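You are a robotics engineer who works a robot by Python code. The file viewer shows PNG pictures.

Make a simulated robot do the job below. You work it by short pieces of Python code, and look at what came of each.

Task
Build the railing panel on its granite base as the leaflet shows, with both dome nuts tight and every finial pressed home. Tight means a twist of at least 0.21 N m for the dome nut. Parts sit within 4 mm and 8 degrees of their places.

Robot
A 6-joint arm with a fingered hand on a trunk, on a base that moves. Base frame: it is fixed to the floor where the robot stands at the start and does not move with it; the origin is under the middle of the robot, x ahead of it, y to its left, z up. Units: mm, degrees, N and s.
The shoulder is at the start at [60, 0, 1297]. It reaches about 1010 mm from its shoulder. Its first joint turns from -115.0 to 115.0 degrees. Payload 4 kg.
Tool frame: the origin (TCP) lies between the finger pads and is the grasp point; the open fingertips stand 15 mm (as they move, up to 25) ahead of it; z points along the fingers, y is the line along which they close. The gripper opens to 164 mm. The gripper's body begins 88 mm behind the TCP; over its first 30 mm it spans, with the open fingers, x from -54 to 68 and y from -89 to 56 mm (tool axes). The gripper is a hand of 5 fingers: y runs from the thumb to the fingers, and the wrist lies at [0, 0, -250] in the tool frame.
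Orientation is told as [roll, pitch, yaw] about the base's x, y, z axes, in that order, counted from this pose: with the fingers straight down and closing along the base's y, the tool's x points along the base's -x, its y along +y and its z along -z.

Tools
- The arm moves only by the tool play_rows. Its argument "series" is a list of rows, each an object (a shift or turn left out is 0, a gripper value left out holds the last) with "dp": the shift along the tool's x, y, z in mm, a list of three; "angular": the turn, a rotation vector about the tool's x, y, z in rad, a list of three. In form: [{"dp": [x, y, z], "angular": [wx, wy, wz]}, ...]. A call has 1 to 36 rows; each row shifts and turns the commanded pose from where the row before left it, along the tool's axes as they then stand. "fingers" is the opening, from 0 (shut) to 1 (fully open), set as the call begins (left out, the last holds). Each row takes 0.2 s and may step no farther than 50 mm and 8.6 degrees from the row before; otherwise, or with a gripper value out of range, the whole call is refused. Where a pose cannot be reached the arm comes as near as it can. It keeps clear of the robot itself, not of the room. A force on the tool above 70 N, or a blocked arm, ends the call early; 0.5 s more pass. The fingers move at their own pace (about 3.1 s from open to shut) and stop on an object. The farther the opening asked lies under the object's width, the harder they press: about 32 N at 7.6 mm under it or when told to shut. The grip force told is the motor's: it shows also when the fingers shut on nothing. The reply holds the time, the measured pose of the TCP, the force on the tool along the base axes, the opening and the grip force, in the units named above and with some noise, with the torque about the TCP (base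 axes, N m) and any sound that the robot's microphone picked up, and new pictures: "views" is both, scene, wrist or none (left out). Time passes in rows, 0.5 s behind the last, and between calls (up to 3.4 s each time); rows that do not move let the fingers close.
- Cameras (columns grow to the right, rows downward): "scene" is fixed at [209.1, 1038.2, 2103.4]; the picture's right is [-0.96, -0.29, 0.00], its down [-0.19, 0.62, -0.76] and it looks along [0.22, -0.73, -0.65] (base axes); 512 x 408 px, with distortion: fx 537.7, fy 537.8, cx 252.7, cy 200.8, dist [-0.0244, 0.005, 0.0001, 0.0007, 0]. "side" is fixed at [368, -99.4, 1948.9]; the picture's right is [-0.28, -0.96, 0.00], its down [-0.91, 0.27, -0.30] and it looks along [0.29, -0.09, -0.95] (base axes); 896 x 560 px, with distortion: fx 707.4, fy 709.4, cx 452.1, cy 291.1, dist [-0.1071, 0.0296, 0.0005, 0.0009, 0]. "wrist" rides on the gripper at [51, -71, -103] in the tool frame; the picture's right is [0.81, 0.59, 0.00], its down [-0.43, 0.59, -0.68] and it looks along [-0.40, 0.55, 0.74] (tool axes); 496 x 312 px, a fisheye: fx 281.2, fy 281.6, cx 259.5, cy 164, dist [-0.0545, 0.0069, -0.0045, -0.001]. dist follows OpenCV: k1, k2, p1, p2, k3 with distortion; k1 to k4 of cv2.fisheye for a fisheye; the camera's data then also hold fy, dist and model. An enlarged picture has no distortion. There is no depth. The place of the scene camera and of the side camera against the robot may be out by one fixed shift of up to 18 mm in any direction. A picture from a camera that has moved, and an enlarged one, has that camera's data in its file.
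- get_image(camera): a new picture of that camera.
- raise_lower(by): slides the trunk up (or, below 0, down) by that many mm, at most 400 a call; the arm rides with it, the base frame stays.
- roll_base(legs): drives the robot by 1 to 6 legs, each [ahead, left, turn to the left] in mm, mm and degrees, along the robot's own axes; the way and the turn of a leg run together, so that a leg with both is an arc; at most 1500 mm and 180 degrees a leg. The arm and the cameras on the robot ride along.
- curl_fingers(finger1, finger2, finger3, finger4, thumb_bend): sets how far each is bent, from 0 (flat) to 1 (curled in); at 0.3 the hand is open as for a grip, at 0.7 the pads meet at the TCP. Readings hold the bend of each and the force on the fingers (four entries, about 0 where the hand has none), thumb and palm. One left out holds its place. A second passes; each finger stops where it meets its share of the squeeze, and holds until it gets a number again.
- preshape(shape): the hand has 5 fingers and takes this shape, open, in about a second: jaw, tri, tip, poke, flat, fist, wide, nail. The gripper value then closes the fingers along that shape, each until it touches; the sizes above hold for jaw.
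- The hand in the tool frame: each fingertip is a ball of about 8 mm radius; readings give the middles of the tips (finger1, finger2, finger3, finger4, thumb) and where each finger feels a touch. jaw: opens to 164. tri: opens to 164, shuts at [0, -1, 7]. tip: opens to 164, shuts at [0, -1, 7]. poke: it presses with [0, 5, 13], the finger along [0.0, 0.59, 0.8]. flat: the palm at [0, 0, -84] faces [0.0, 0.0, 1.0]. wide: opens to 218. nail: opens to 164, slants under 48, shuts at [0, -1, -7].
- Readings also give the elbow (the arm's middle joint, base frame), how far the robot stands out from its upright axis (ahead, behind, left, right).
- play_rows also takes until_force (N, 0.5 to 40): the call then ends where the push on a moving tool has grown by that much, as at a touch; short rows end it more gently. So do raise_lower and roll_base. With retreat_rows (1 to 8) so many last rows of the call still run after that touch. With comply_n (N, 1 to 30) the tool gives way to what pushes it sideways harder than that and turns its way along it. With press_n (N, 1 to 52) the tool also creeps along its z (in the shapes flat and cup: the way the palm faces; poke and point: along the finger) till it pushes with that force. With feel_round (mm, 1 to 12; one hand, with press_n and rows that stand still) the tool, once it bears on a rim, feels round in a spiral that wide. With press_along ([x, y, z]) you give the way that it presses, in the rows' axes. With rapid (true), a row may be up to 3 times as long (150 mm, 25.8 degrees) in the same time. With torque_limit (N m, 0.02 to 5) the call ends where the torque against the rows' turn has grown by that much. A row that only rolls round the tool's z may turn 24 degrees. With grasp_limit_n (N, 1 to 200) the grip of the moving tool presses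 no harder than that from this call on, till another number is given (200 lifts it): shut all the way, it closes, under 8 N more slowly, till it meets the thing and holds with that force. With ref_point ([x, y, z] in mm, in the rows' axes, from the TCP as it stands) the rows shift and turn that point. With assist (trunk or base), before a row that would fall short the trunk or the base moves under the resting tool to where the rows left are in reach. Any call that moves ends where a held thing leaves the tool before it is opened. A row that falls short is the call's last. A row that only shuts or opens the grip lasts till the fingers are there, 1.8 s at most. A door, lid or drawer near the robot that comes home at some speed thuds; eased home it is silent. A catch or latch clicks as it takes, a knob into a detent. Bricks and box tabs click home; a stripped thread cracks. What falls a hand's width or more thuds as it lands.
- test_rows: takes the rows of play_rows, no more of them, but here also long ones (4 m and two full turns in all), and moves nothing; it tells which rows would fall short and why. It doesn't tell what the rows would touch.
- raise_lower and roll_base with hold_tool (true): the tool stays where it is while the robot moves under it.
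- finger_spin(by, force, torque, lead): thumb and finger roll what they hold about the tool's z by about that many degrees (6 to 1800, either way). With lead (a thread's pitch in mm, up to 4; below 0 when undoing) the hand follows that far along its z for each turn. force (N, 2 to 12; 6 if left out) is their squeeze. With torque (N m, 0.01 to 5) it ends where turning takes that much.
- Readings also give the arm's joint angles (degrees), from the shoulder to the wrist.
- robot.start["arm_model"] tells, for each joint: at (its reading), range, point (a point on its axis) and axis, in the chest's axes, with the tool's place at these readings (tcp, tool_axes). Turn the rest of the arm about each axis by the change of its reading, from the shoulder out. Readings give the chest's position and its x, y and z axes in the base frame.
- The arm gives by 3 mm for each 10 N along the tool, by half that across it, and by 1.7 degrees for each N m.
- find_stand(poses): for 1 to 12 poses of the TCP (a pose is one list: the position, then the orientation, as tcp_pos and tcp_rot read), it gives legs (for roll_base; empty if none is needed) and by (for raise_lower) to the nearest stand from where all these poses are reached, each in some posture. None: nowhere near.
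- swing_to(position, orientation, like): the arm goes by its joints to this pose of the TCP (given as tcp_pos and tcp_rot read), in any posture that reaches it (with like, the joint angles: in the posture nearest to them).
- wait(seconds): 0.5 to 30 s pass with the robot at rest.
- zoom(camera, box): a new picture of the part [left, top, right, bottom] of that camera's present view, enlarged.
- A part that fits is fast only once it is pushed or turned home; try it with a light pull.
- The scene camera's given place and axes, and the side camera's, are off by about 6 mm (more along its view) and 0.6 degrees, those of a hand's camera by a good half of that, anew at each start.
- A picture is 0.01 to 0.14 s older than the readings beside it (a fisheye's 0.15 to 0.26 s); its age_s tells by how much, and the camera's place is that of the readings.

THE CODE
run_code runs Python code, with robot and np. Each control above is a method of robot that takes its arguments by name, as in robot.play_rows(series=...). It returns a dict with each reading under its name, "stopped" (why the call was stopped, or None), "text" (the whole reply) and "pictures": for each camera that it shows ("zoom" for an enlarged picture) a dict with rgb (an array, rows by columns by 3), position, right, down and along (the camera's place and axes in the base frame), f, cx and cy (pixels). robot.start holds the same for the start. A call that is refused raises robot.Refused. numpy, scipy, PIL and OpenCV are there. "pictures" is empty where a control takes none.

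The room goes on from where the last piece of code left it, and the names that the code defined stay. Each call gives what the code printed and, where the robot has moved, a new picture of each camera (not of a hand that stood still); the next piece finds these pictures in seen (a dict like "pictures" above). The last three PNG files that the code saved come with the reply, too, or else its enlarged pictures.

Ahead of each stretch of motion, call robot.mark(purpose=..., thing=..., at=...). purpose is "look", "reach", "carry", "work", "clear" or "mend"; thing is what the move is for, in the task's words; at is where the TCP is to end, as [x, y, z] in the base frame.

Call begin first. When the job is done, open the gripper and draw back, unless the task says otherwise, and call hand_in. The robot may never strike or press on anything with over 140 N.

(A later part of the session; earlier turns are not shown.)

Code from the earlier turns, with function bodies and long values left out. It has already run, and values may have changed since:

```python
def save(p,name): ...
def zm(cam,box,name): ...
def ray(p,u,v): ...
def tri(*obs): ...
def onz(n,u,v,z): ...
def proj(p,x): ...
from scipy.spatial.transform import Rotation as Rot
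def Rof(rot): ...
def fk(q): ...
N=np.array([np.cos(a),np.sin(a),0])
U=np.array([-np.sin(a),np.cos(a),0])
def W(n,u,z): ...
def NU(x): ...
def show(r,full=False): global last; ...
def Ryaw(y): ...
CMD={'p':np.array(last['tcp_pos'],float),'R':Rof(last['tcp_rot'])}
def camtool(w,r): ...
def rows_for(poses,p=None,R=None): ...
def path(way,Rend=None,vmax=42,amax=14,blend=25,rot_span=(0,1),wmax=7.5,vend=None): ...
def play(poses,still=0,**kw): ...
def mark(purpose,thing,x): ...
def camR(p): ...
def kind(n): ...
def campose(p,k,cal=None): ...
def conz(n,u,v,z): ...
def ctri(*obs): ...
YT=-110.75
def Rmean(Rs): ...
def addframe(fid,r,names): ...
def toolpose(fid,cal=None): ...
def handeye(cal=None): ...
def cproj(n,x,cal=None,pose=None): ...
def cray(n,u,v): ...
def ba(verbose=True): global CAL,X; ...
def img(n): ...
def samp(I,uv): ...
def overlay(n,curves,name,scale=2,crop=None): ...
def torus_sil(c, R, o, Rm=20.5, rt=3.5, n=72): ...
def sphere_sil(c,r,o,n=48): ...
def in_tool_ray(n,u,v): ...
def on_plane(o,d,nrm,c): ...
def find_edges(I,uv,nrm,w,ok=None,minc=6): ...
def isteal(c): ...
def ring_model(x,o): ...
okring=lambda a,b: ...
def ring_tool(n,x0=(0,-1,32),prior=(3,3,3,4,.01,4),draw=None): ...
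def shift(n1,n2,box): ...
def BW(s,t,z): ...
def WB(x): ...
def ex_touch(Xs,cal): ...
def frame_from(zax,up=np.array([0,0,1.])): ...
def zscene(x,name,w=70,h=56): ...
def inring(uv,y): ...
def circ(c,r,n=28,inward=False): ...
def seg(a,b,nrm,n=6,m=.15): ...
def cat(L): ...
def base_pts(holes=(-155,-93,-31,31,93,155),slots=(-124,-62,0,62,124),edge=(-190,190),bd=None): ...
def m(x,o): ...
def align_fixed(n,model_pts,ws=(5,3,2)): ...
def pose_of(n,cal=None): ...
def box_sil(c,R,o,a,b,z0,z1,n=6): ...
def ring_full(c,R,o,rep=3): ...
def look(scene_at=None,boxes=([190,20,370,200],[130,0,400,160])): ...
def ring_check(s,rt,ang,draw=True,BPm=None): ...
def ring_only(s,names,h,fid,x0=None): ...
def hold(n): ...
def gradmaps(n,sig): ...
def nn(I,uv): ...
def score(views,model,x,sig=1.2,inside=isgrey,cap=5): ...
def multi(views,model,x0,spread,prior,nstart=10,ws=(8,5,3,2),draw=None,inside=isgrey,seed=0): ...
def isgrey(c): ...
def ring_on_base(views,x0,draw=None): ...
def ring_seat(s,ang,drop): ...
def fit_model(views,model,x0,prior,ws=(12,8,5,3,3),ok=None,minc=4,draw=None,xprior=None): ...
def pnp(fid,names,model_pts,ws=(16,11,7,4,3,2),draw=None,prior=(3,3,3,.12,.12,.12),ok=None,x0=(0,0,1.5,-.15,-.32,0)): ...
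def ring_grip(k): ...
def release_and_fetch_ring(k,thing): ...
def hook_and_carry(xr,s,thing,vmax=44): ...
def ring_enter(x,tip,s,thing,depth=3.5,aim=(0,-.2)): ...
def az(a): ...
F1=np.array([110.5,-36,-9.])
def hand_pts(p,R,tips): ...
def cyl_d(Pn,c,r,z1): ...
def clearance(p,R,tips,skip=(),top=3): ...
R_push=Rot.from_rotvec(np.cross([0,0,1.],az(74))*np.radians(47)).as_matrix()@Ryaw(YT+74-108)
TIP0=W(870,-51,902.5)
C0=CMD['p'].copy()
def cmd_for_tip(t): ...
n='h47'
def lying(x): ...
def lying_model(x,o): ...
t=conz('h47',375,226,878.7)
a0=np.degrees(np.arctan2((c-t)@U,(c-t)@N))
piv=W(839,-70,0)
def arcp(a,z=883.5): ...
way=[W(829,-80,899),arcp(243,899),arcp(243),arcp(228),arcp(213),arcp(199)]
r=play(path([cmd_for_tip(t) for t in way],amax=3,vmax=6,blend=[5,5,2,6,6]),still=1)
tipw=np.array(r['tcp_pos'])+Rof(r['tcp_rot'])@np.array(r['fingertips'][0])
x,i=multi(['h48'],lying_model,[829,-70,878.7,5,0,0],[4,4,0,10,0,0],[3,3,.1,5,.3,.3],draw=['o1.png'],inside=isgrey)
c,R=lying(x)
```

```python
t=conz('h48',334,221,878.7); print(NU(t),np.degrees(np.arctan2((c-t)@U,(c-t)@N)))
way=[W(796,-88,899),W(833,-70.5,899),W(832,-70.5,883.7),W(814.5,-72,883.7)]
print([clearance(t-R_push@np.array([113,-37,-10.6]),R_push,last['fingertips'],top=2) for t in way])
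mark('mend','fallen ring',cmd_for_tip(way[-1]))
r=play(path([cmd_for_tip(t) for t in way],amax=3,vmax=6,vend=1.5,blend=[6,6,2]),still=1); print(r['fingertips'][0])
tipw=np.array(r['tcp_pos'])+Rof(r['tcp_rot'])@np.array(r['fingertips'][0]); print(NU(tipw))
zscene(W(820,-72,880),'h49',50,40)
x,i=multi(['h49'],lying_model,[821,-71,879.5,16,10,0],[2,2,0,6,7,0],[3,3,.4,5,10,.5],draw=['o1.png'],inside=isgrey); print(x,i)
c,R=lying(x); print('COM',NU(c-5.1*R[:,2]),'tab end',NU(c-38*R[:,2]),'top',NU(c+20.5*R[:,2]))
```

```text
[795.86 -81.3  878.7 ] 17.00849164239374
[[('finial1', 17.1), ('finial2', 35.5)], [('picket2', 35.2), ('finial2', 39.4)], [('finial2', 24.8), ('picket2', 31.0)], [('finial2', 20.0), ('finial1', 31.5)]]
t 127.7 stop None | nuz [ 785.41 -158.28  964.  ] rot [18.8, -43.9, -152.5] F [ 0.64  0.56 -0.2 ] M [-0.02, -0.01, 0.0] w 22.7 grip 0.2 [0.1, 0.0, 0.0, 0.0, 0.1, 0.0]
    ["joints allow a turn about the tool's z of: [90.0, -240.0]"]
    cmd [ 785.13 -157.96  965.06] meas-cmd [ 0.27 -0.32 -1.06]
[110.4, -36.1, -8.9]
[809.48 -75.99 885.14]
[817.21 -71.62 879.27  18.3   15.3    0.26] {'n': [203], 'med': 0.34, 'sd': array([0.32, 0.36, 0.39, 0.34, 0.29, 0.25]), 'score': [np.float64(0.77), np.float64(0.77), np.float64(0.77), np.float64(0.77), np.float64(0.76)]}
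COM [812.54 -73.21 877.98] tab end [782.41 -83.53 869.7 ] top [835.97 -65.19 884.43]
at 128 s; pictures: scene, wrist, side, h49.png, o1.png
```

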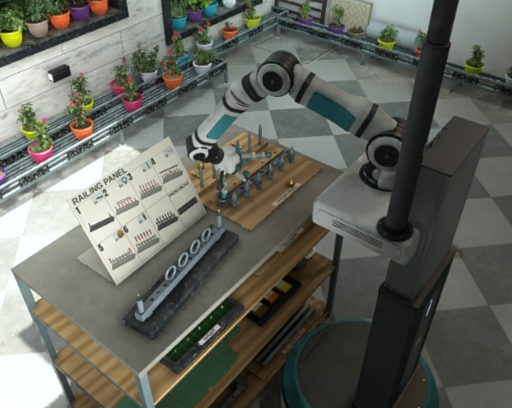

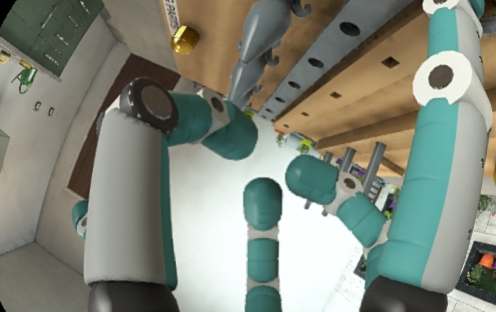

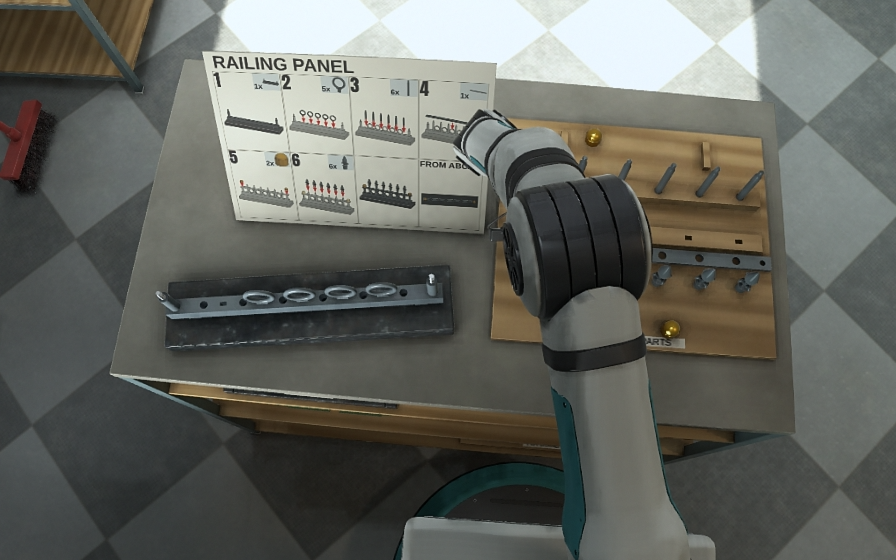

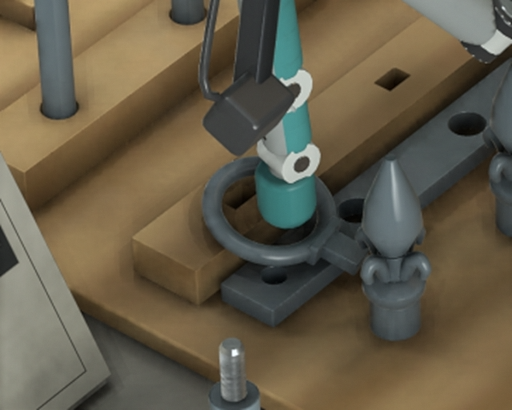

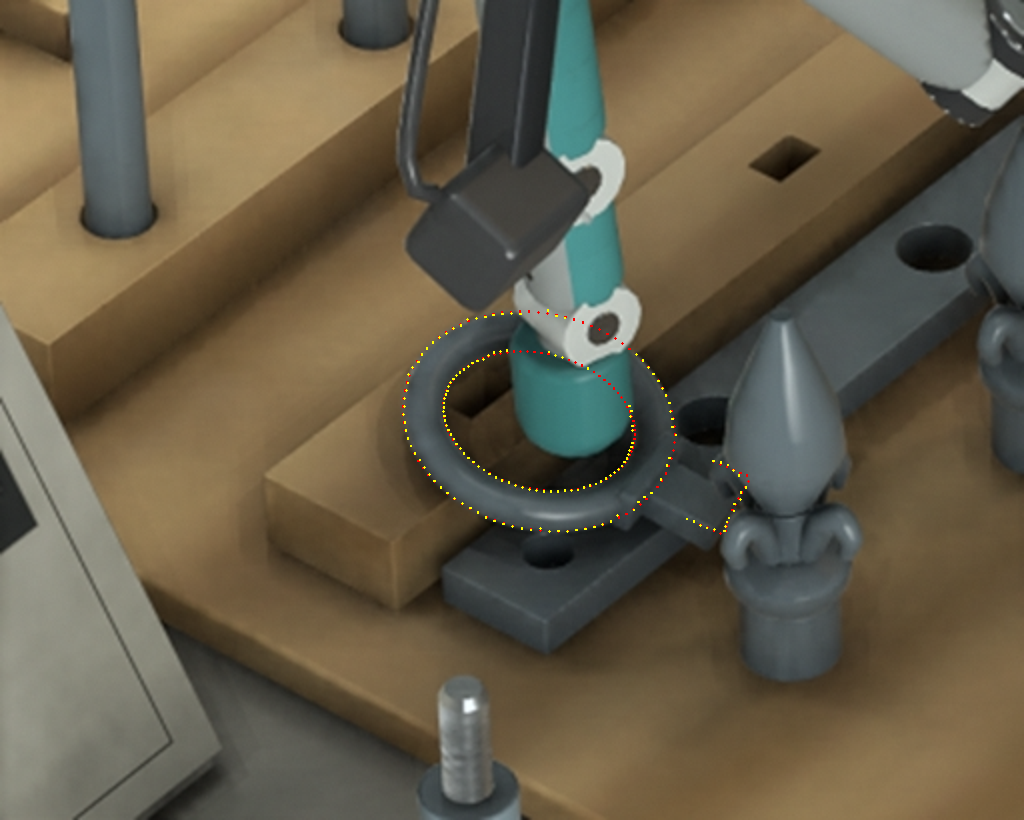

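```python
t=conz('h49',358,261,870.5); print(NU(t),np.degrees(np.arctan2((c-t)@U,(c-t)@N)))
R_h=Ryaw(YT+11); hov=W(836,-68,1000); mark('mend','fallen ring',W(841,-67,890))
p0=CMD['p'].copy()
ps=path([p0+[0,0,35],hov],R_h,amax=7,wmax=6,blend=20,rot_span=(.15,1))
print([clearance(p,R,last['fingertips'],top=1)[0] for p,R in ps]); print([round((p+R@F1)[2]) for p,R in ps])
r=play(ps)
r=show(robot.preshape(shape='tip'))
r=play([],still=1,fingers=0.13); print(r['fingertips'])
print(clearance(W(841,-67,889),R_h,r['fingertips']))
r=play(path([W(838,-67.5,912)],amax=9,vend=5),still=1,views='wrist')
fid,names,h=look(W(830,-70,885))
```

```text
[781.84 -77.09 870.5 ] 8.797371792522247
[('finial2', 22.5), ('finial2', 25.3), ('finial1', 26.2), ('finial1', 26.2), ('finial1', 24.9), ('finial1', 21.3), ('finial1', 22.6), ('finial1', 28.9), ('finial1', 37.7), ('finial1', 47.8), ('finial1', 58.3), ('picket1', 61.6), ('picket1', 60.0), ('picket1', 58.6), ('picket1', 58.4), ('leaflet', 55.4), ('picket1', 52.9), ('picket1', 50.9), ('picket1', 50.1)]
[887, 890, 894, 901, 910, 924, 935, 943, 950, 958, 966, 974, 983, 991, 997, 1002, 1006, 1008, 1009]
t 131.8 stop None | nuz [ 835.94  -68.46 1000.1 ] rot [0.1, -0.3, -99.9] F [-0.06 -0.98 -0.4 ] M [0.01, -0.03, 0.01] w 22.7 grip 0.1 [0.0, 0.1, 0.1, 0.1, 0.0, 0.0]
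    ["joints allow a turn about the tool's z of: [170.0, -170.0]"]
    cmd [ 836.  -68. 1000.] meas-cmd [-0.06 -0.46  0.1 ]
t 132.7 stop None | nuz [ 835.87  -68.27 1000.2 ] rot [0.1, -0.3, -99.9] F [-0.07 -0.67  0.  ] M [-0.02, 0.02, 0.01] w 154.4 grip 0.0 [0.0, 0.0, 0.0, 0.0, 0.1, 0.1]
t 136.4 stop None | nuz [ 835.87  -68.27 1000.2 ] rot [0.1, -0.3, -99.9] F [-0.83 -0.63 -0.1 ] M [0.01, -0.03, 0.02] w 22.7 grip 0.1 [0.0, 0.0, 0.0, 0.0, 0.1, 0.1]
    ['mean force: [-0.02, 0.07, -0.12]', "joints allow a turn about the tool's z of: [170.0, -170.0]"]
    cmd [ 836.  -68. 1000.] meas-cmd [-0.13 -0.27  0.2 ]
[[111.1, -35.5, -8.6], [11.5, 15.0, 5.8], [-11.0, 16.1, 6.3], [-110.4, -36.2, -8.7], [0.3, -19.3, 6.4]]
[('finial1', 7.1), ('picket1', 15.0), ('leaflet', 21.0)]
t 138.2 stop None | nuz [838.39 -67.32 910.1 ] rot [0.1, -0.3, -99.9] F [-0.5   0.77 -0.6 ] M [0.0, 0.0, -0.03] w 22.1 grip 0.1 [0.0, 0.1, 0.0, 0.0, 0.1, 0.0]
    ["joints allow a turn about the tool's z of: [170.0, -170.0]"]
    cmd [838.  -67.5 912. ] meas-cmd [ 0.39  0.18 -1.9 ]
at 138 s; pictures: scene, wrist, side, w46_0.png, w46_1.png, h46.png
```

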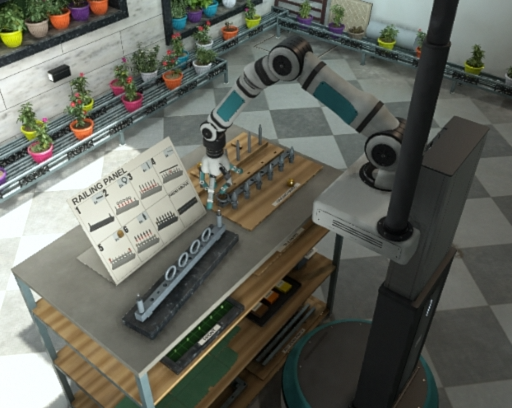

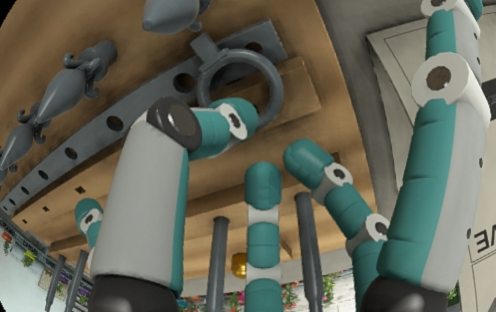

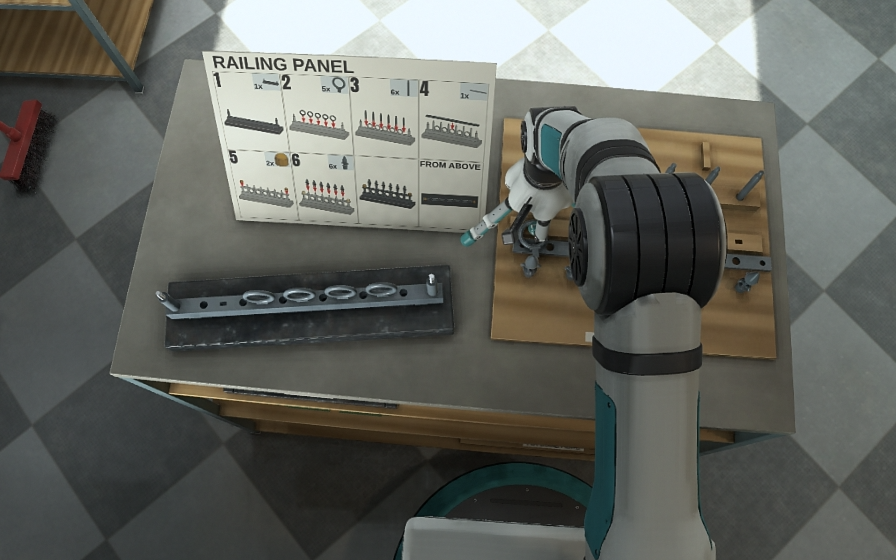

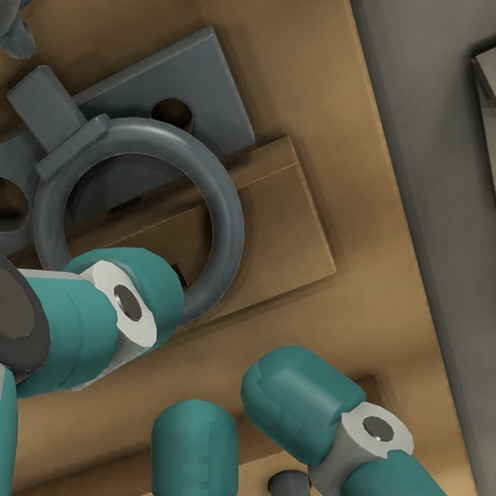

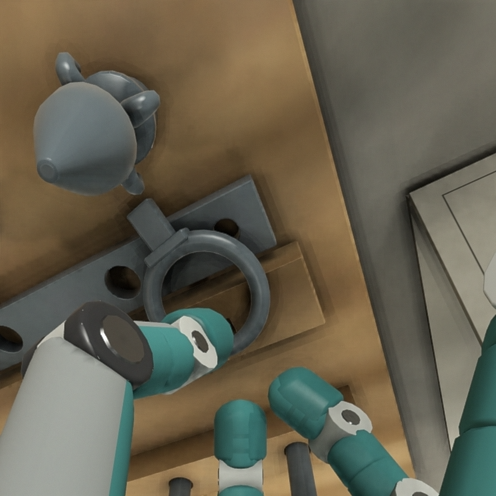

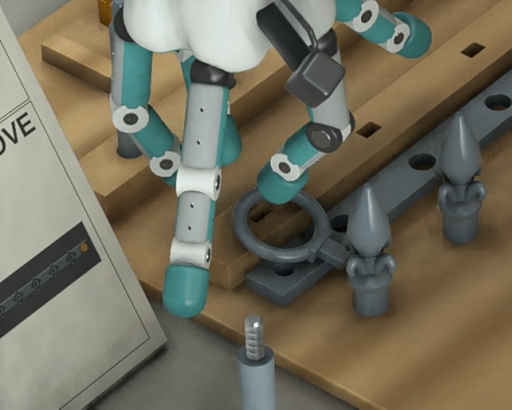

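```python
d=X['pick1 hole']-X['pick6 hole']; d[2]=0; UT=d/np.linalg.norm(d); NT=np.array([UT[1],-UT[0],0]); print(NU(UT))
dr=X['rail end L']-X['rail end R']; dr[2]=0; UR=dr/np.linalg.norm(dr); NR=np.array([UR[1],-UR[0],0]); RAIL0=(X['rail end L']+X['rail end R'])/2
def rect_top(c0,c1,L,n=40):
    # c0 near-left corner, c1 far-left corner; runs L to the right
    return [seg(c0,c0-L*UT,-NT,n,.01),seg(c1,c1-L*UT,NT,n,.01),seg(c0,c1,UT,6)]
def rail_pts(c,ur,nr,edges=True):
    L=[circ(c+s*ur,4.6 if abs(s)==200 else 6.6) for s in (-200,-155,-93,-31,31,93,155,200)]
    if edges: L+=[seg(c+215*ur+12*nr,c-215*ur+12*nr,nr,50,.01),seg(c+215*ur+12*nr,c+215*ur-12*nr,ur,6)]
    return L
def tray_pts(rail=True):
    L=rect_top(X['ringblock corner'],X['rb FL'],420)+rect_top(X['pb NL'],X['pb FL'],420)
    if rail: L+=rail_pts(RAIL0,UR,NR)
    return cat(L)
TP=tray_pts()
p,R=pnp(fid,names,TP,x0=(0,0,1,0,0,0),prior=(3,3,3,.2,.2,.2),draw=['o1.png']); print(NU(p),NU(CMD['p']))
x,i=multi([names[0],h],lying_model,[817.2,-71.6,879.3,10,15.3,0],[1,1,0,3,1,0],[3,3,1,5,5,1],draw=['o2.png'],inside=isgrey); print(x,i)
c,Rl=lying(x); top=c+20.5*Rl[:,2]; print('top',NU(top),'in tool',R.T@(top-p))
```

```text
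[0. 1. 0.]
f46 pnp d [ 0.89 -0.39  1.28] [-0.06  0.18 -0.24] [60, 119] 0.44 [0.12 0.1  0.2 ]
[838.47 -67.88 911.96] [838.  -67.5 912. ]
[817.71 -72.15 878.79  10.69  15.4    0.57] {'n': [153, 217], 'med': 0.34, 'sd': array([0.04, 0.04, 0.11, 0.14, 0.31, 0.29]), 'score': [np.float64(1.31), np.float64(1.3), np.float64(1.3), np.float64(1.3), np.float64(1.3)]}
top [837.12 -68.38 884.17] in tool [-0.06 -1.44 27.78]
at 138 s; pictures: o1.png, o2.png
```

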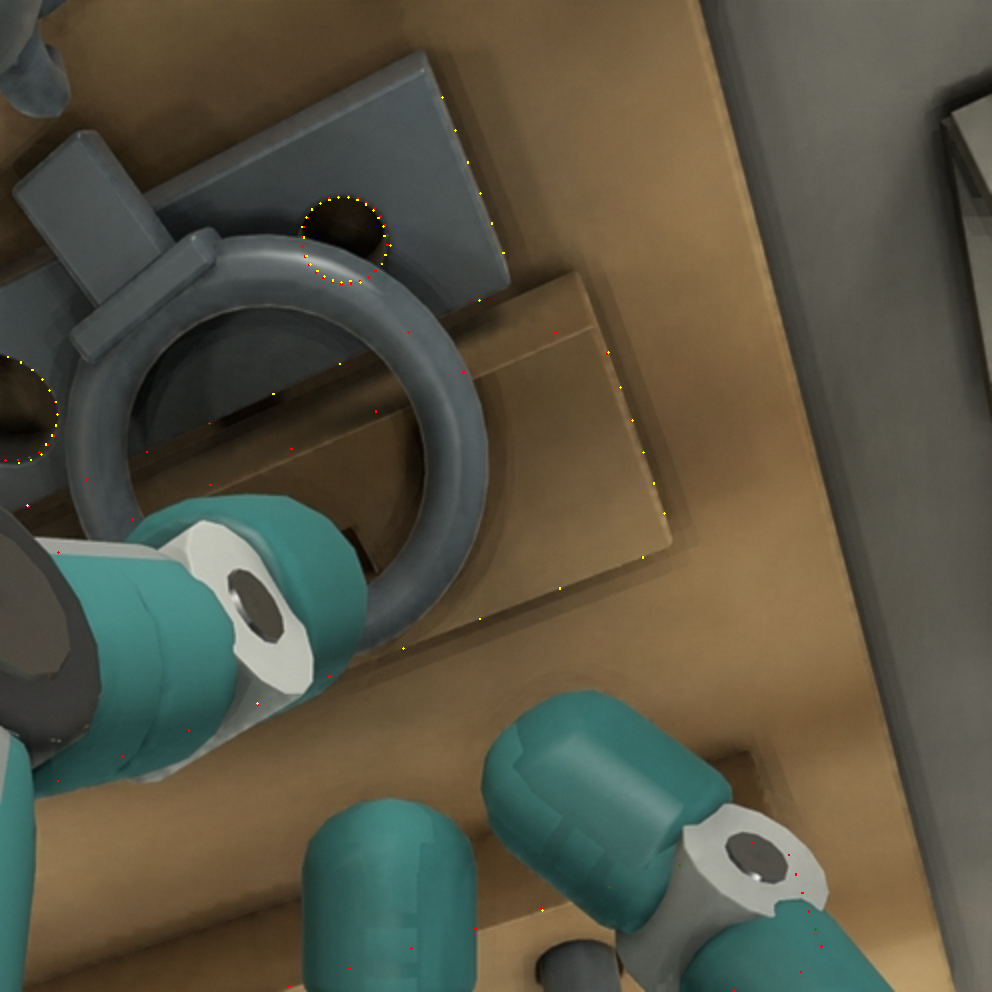

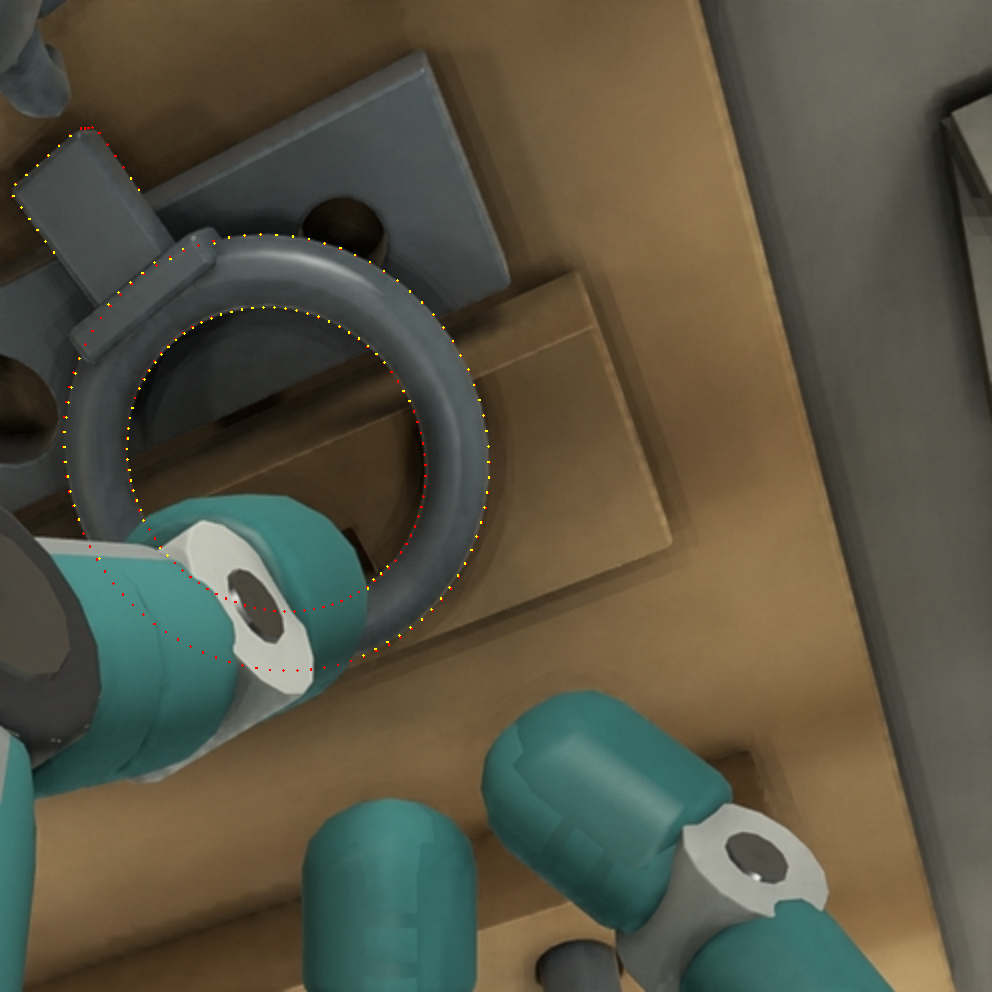

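```python
p0=CMD['p'].copy(); lat=CMD['R']@np.array([0,4.0,0])
ps=[(p0+lat*min(1,z/10)-[0,0,z],CMD['R']) for z in (4,9,14,17,19,20,21,22,23,24,25,26)]
r=play(ps,until_force=2.5,views='wrist'); print(r['fingertips'])
fid,names,h=look(W(830,-70,885))
p,R=pnp(fid,names,TP,x0=(0,0,1,0,0,0),prior=(3,3,3,.2,.2,.2)); print(NU(p),NU(CMD['p']))
```

```text
t 140.5 stop stopped in row 9: the force on the tool changed by as much as was asked; the commanded pose now lies on the row's line, as far along as the tool got | nuz [843.92 -66.96 890.6 ] rot [0.1, -0.3, -99.9] F [ 0.55 -1.18  1.4 ] M [-0.02, -0.02, -0.03] w 22.1 grip 0.1 [0.0, 0.0, 0.1, 0.0, 0.7, 0.0]
    ['touch: [-, -, -, -, [1.8, -18.0, 13.8]]', "joints allow a turn about the tool's z of: [170.0, -170.0]", "stopped in row 9: the force on the tool changed by as much as was asked; the commanded pose now lies on the row's line, as far along as the tool got"]
    cmd [843.92 -66.96 890.6 ] meas-cmd [0. 0. 0.]
[[111.0, -35.9, -8.7], [11.5, 15.0, 5.8], [-11.0, 16.1, 6.3], [-111.2, -35.4, -8.9], [-0.2, -18.9, 6.9]]
f47 pnp d [ 1.04 -0.87 -0.7 ] [-0.01 -0.01 -0.06] [52, 83] 0.44 [0.09 0.08 0.2 ]
[843.92 -67.48 890.91] [843.92 -66.96 890.6 ]
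at 141 s; pictures: scene, wrist, side, w47_0.png, w47_1.png, h47.png
```

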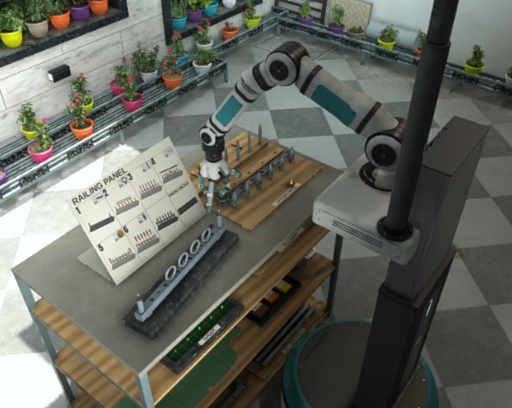

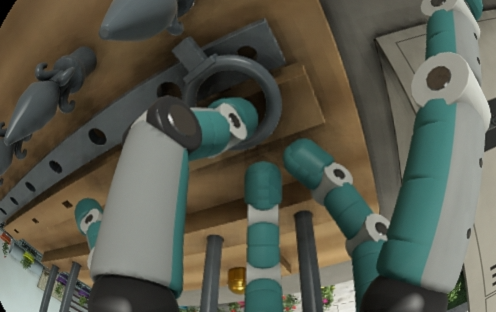

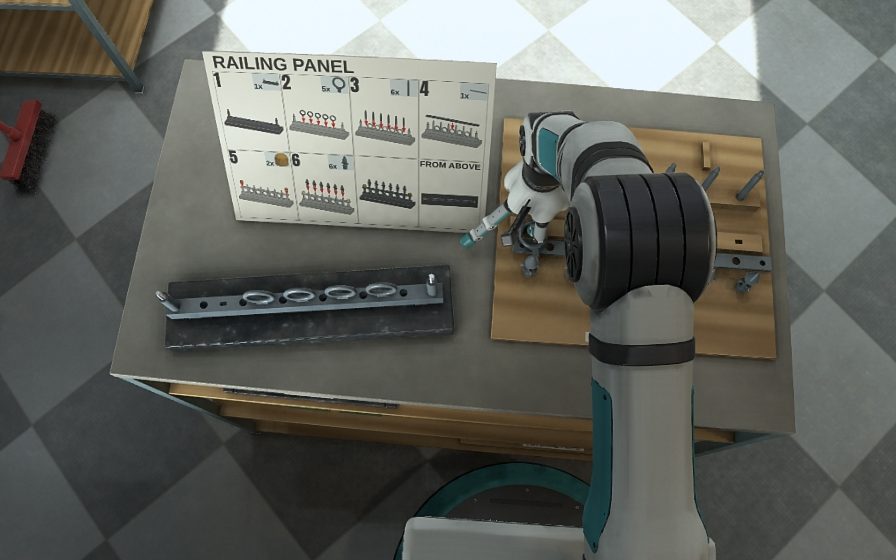

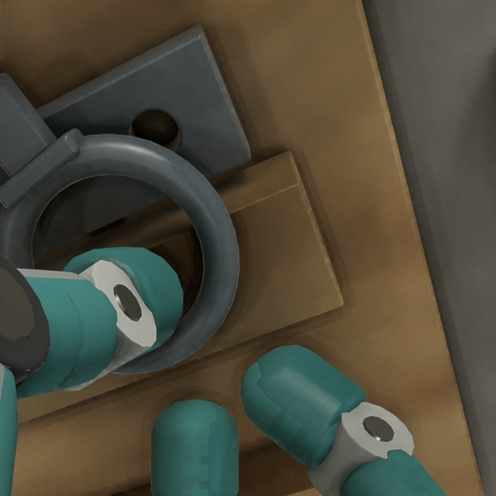

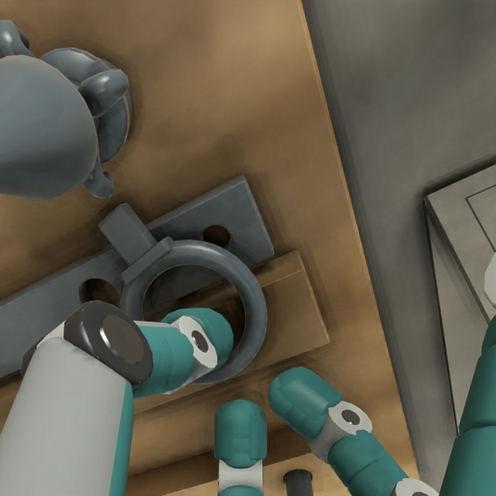

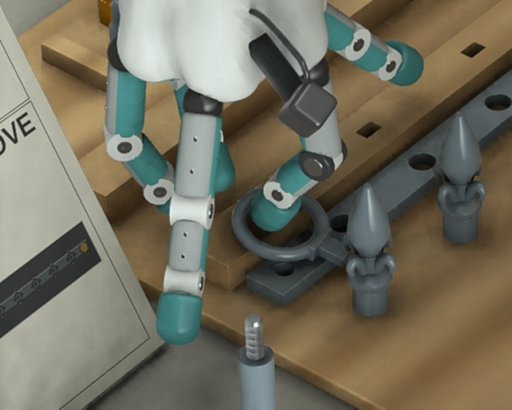

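```python
p0=CMD['p'].copy()
r=play([(p0-[0,0,1.2],CMD['R'])],still=5,fingers=0.0,grasp_limit_n=7,views='wrist'); print(r['fingertips'])
fid,names,h=look(W(830,-70,885))
```

```text
t 142.2 stop None | nuz [843.56 -67.41 888.9 ] rot [0.4, -0.2, -100.0] F [2.78 0.83 2.  ] M [-0.02, -0.1, 0.01] w 4.4 grip 4.7 [0.0, 4.2, 5.0, 0.0, 3.2, 0.0]
    ['mean force: [0.31, -0.2, 3.3]', 'touch: [-, [5.8, 7.0, 12.0], [-1.6, 3.7, 9.5], -, [-1.1, -3.5, 9.4]]', "joints allow a turn about the tool's z of: [170.0, -170.0]"]
    cmd [843.92 -66.96 889.4 ] meas-cmd [-0.36 -0.46 -0.5 ]
[[105.0, -34.7, -4.4], [7.7, 9.9, 6.1], [-5.4, 6.3, 7.2], [-104.6, -33.5, -4.5], [0.3, -8.1, 4.5]]
at 142 s; pictures: scene, wrist, side, w48_0.png, w48_1.png, h48.png
```

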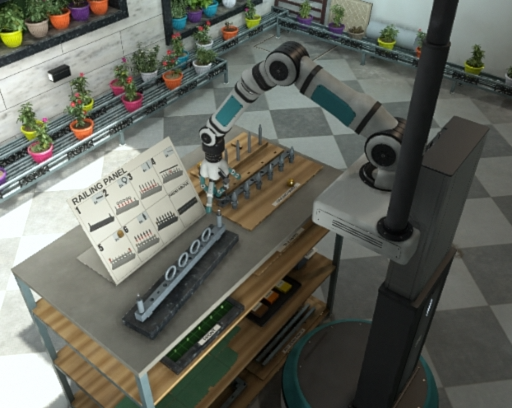

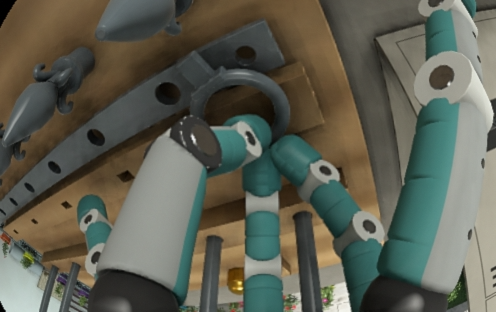

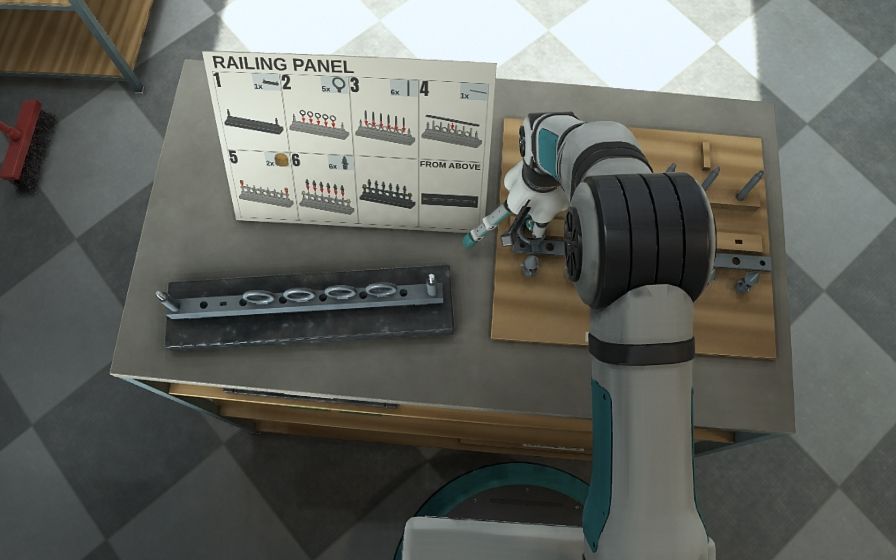

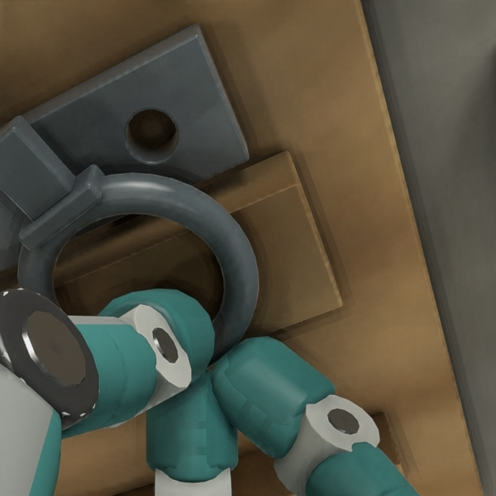

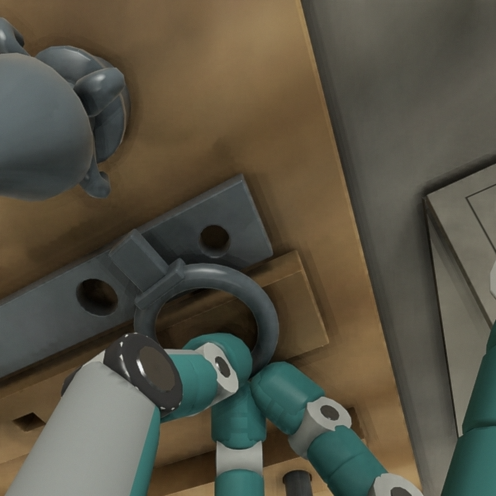

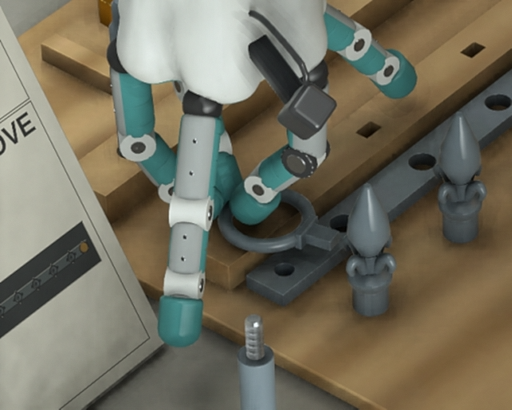

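```python
p,R=pnp(fid,names,TP,x0=(0,0,0,0,0,0),prior=(3,3,3,.2,.2,.2)); print(NU(p),NU(CMD['p']))
x,i=multi([names[0],h],lying_model,[824,-70,878.7,12,0,0],[2,1.5,0.3,4,3,0],[3,3,1,5,5,1],draw=['o2.png'],inside=isgrey); print(x,i)
c,Rl=lying(x); top=c+20.5*Rl[:,2]; print('top',NU(top),'in tool',R.T@(top-p))
```

```text
f48 pnp d [ 1.32 -0.47  0.04] [-0.   -0.14  0.08] [50, 97] 0.52 [0.09 0.08 0.23]
[844.39 -67.27 889.55] [843.92 -66.96 889.4 ]
[824.67 -70.42 879.    10.6   -0.86   0.14] {'n': [115, 206], 'med': 0.3, 'sd': array([0.05, 0.04, 0.1 , 0.12, 0.23, 0.24]), 'score': [np.float64(0.72), np.float64(0.72), np.float64(0.72), np.float64(0.72), np.float64(0.72)]}
top [844.81 -66.65 878.7 ] in tool [ 0.58  0.44 10.85]
at 142 s; pictures: o2.png
```

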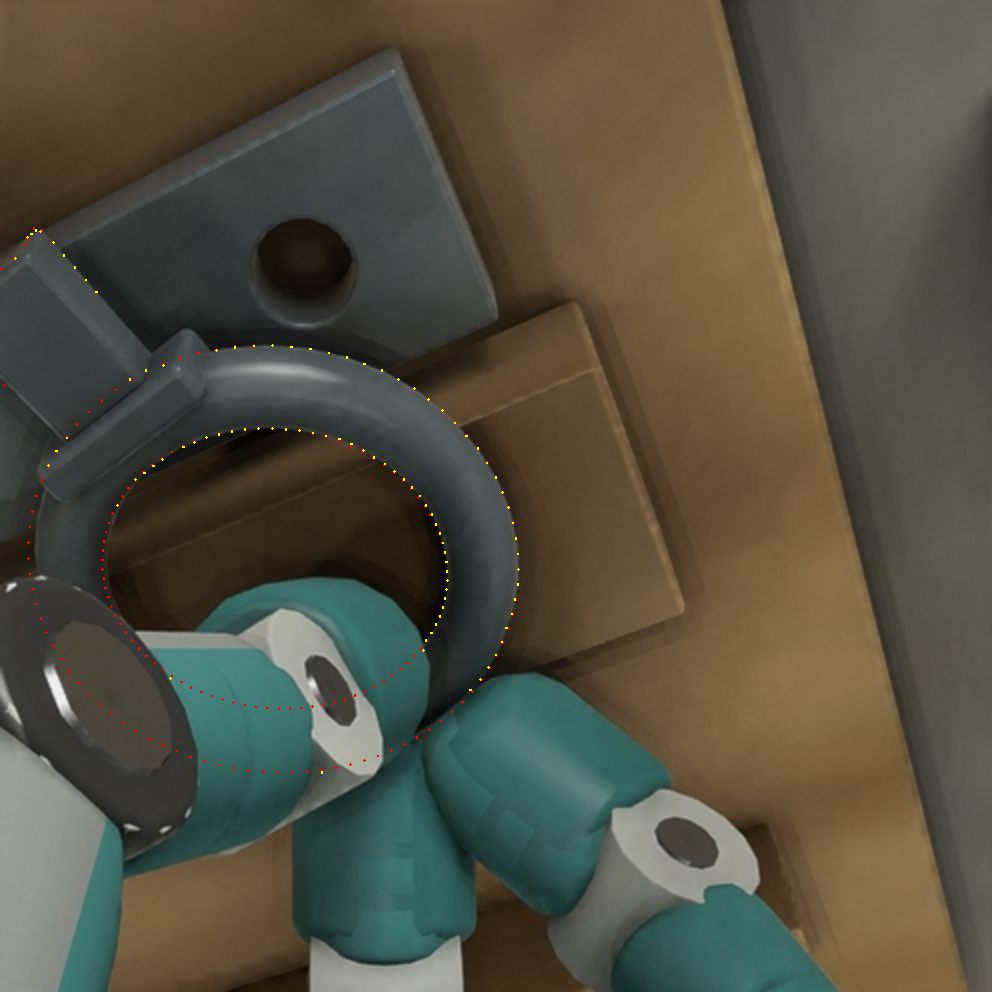

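```python
import inspect
names=[k for k,v in globals().items() if callable(v) and getattr(v,'__module__',None) in (None,'__main__', globals().get('__name__')) and not k.startswith('_')]
import dis
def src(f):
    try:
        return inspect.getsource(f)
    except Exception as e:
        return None
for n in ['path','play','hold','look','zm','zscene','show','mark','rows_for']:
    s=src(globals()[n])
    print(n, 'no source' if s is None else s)
print(CMD)
print(last.keys())
print(last['text'])
```

```text
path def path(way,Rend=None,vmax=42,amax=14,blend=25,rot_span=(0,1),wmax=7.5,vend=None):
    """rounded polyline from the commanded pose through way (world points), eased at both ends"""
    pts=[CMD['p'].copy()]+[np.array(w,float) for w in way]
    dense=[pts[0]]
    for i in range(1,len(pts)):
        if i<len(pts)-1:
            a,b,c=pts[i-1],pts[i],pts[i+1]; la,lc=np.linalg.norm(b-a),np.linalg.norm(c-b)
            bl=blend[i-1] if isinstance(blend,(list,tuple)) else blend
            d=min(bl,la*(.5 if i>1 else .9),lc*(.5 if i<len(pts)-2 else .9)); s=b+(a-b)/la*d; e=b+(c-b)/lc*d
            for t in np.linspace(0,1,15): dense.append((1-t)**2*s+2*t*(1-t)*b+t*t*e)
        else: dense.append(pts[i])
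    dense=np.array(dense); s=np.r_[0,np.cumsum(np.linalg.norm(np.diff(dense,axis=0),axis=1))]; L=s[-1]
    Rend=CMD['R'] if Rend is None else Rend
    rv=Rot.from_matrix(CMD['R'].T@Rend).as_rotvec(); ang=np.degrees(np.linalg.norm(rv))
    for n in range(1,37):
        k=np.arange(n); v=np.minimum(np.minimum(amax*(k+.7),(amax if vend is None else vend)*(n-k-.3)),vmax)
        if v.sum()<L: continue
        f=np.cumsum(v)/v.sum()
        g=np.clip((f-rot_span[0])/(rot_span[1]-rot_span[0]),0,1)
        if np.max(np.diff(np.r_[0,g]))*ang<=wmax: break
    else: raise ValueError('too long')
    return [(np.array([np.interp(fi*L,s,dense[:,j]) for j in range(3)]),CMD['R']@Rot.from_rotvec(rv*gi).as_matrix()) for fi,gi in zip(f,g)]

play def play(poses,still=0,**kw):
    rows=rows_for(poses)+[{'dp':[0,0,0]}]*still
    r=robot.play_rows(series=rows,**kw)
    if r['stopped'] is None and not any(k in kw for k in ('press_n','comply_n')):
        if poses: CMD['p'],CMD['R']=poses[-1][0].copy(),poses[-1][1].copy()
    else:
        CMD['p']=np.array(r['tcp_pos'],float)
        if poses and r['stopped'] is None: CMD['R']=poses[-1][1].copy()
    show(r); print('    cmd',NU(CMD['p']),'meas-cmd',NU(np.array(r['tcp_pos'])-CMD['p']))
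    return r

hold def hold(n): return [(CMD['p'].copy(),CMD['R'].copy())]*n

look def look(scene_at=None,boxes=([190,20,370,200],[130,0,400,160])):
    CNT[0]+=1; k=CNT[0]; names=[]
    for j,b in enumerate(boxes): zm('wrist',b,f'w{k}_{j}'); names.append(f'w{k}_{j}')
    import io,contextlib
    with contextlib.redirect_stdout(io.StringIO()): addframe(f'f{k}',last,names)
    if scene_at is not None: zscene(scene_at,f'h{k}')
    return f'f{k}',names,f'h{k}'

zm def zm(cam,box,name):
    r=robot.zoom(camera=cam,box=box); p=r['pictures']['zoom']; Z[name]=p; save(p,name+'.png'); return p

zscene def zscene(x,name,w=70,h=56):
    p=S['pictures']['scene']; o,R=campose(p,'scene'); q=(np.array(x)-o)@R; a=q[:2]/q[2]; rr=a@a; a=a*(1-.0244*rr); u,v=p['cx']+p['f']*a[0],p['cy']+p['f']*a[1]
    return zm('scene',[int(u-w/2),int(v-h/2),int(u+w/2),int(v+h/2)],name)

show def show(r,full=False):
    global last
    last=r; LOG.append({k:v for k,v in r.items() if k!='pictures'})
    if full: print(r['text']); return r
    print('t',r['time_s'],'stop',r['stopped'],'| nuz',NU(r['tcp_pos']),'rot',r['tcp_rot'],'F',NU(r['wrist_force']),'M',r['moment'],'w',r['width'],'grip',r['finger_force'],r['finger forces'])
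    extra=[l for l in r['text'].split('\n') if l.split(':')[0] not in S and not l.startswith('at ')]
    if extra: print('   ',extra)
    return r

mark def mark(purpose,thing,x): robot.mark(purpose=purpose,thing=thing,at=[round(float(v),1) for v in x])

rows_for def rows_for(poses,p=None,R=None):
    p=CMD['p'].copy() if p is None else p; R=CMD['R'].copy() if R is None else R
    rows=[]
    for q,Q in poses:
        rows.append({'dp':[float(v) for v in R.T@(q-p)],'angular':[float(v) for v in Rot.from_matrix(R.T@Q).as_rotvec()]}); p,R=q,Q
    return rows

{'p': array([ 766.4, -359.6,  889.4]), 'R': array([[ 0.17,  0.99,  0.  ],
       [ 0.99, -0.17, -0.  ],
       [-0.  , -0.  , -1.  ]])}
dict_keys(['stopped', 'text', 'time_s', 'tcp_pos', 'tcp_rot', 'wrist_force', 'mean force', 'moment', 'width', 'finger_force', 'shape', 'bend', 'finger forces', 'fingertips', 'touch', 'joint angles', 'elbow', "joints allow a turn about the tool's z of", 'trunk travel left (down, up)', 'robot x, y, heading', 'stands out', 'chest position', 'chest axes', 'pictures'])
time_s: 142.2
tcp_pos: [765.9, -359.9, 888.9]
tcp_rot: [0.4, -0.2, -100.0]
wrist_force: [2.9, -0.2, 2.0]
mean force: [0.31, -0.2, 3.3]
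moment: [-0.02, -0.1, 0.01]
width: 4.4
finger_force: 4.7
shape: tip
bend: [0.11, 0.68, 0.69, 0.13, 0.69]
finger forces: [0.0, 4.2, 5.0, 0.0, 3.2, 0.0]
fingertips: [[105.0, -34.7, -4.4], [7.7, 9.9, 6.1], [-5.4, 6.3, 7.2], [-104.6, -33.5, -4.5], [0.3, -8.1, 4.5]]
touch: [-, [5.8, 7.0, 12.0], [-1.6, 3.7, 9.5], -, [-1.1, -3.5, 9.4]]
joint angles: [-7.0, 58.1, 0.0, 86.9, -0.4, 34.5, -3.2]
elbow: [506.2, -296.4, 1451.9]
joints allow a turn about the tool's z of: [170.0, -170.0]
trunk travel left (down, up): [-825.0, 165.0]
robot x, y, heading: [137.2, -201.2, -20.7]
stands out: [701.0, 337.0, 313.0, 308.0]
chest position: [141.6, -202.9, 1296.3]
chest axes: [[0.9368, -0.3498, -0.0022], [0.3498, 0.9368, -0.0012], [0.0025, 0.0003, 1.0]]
at 142 s; pictures: none, as the robot has not moved
```

```python
r=robot.get_image(camera='wrist'); save(r['pictures']['wrist'],'cur_w.png')
zm('wrist',[190,60,370,240],'cur_wz')
zscene(W(830,-70,880),'cur_s')
```

```text
at 142 s; pictures: cur_w.png, cur_wz.png, cur_s.png
```

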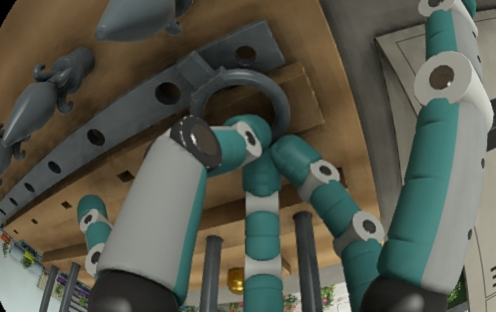

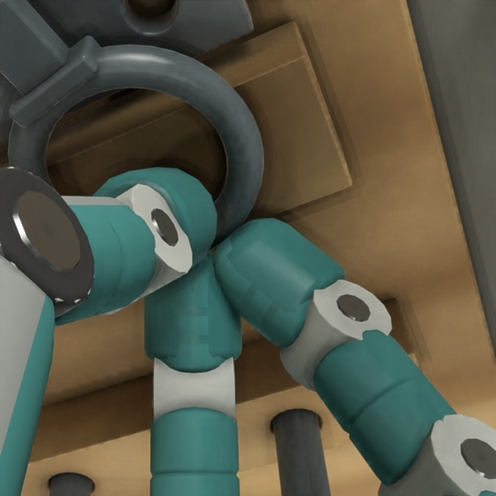

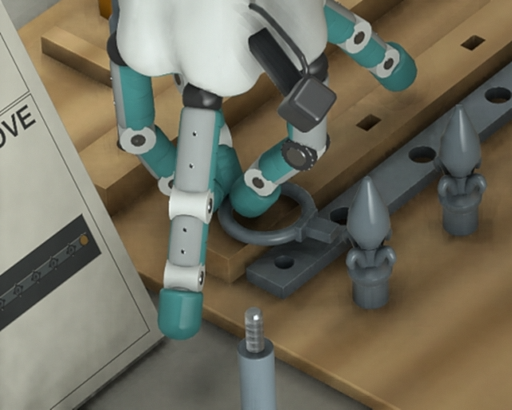

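```python
a11=az(11)
p0=CMD['p'].copy()
mark('mend','fallen ring',p0-3*a11+[0,0,1.8])
r=play([(p0+[0,0,1.2],CMD['R']),(p0+[0,0,2.0]-0.8*a11,CMD['R']),(p0+[0,0,2.0]-2.2*a11,CMD['R'])]+[(p0+[0,0,2.0]-d*a11,CMD['R']) for d in (4,5.8,7.2,8.2,8.6,7.4,5,3.2)],still=1,fingers=0.115,grasp_limit_n=7)
print(r['fingertips'])
fid,names,h=look(W(830,-70,880),boxes=([170,30,350,210],[130,0,400,160]))
```

```text
t 145.1 stop None | nuz [837.91 -68.04 890.6 ] rot [0.0, -0.2, -99.8] F [-2.52 -1.27  0.6 ] M [-0.01, 0.05, -0.06] w 19.8 grip 0.0 [0.0, 0.5, 0.1, 0.0, 3.0, 0.1]
    ['touch: [-, [13.3, 10.4, 15.7], -, -, [-5.4, -20.8, 15.9]]', "joints allow a turn about the tool's z of: [170.0, -170.0]"]
    cmd [840.78 -67.57 891.4 ] meas-cmd [-2.86 -0.47 -0.8 ]
[[104.6, -34.0, -3.5], [11.0, 14.8, 6.6], [-10.3, 13.6, 6.5], [-109.9, -35.9, -8.1], [-0.2, -20.2, 8.5]]
at 145 s; pictures: scene, wrist, side, w49_0.png, w49_1.png, h49.png
```

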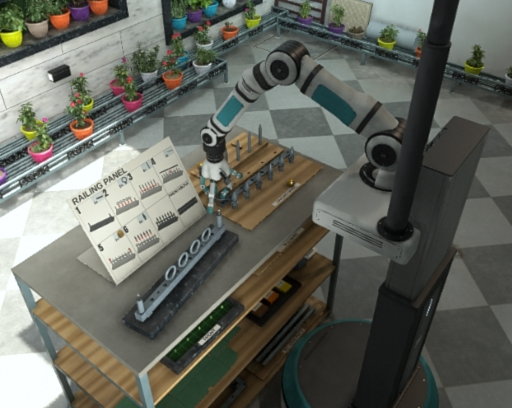

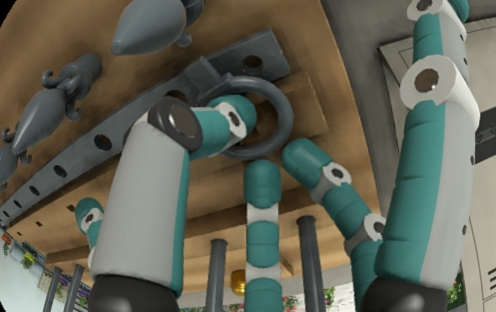

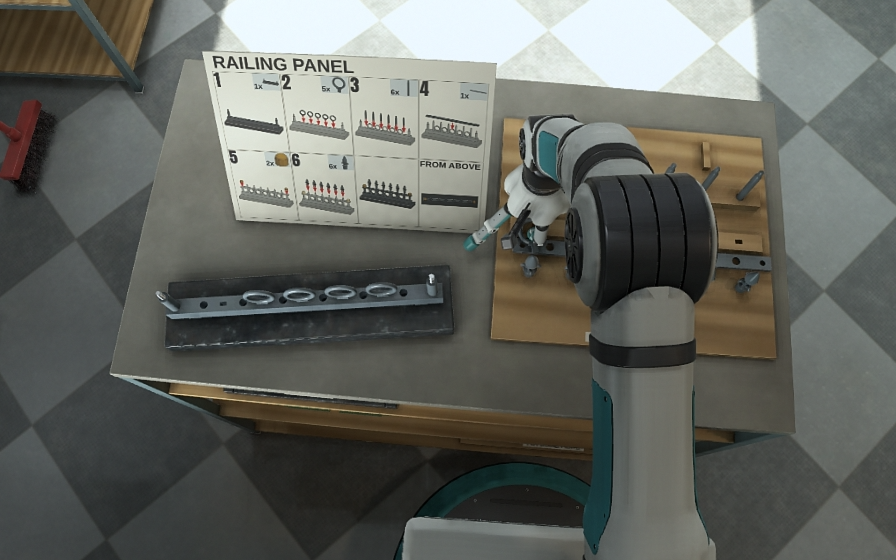

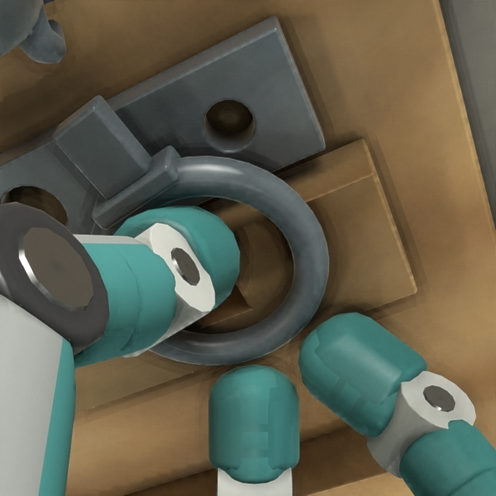

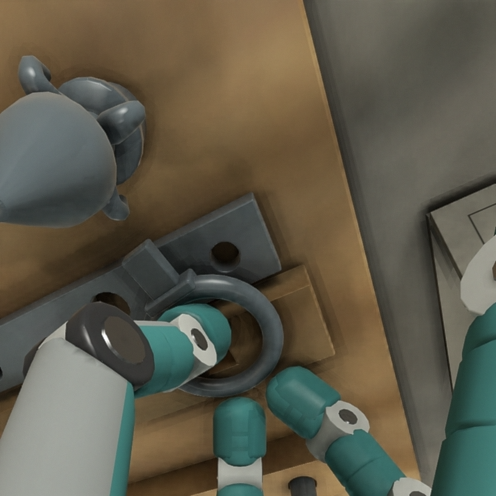

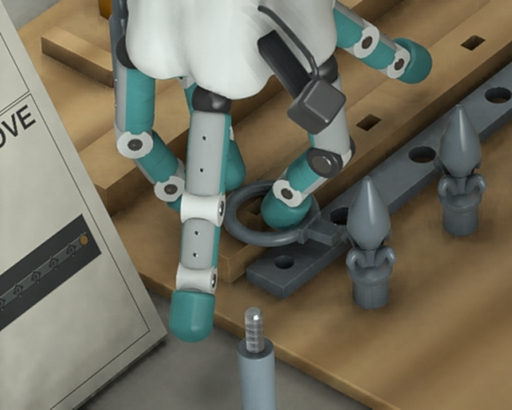

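```python
p,R=pnp(fid,names,TP,x0=(0,0,1,0,0,0),prior=(3,3,3,.2,.2,.2)); print('tool',NU(p))
align_fixed(h,TP)
x,i=multi([names[0],h],lying_model,[821,-71,880,11,8,0],[2,2,1,4,6,2],[3,3,3,8,10,5],draw=['o2.png','o3.png']); print(x,i)
c,Rr=lying(x); top=c+Rr[:,2]*20.5; print('top tube',NU(top),'in tool',R.T@(top-p))
```

```text
f49 pnp d [ 0.41 -0.17 -0.22] [-0.08  0.21 -0.06] [65, 72] 0.43 [0.08 0.08 0.19]
tool [838.33 -67.71 890.65]
h49 shift [-0.01  0.29] [188] 0.36
[823.56 -70.81 879.91   8.92   2.4   -3.16] {'n': [145, 181], 'med': 0.38, 'sd': array([0.05, 0.06, 0.1 , 0.14, 0.17, 0.34]), 'score': [np.float64(0.74), np.float64(0.72), np.float64(0.72), np.float64(0.69), np.float64(0.68)]}
top tube [843.8  -67.61 880.58] in tool [-0.85  5.42 10.06]
at 145 s; pictures: o2.png, o3.png
```

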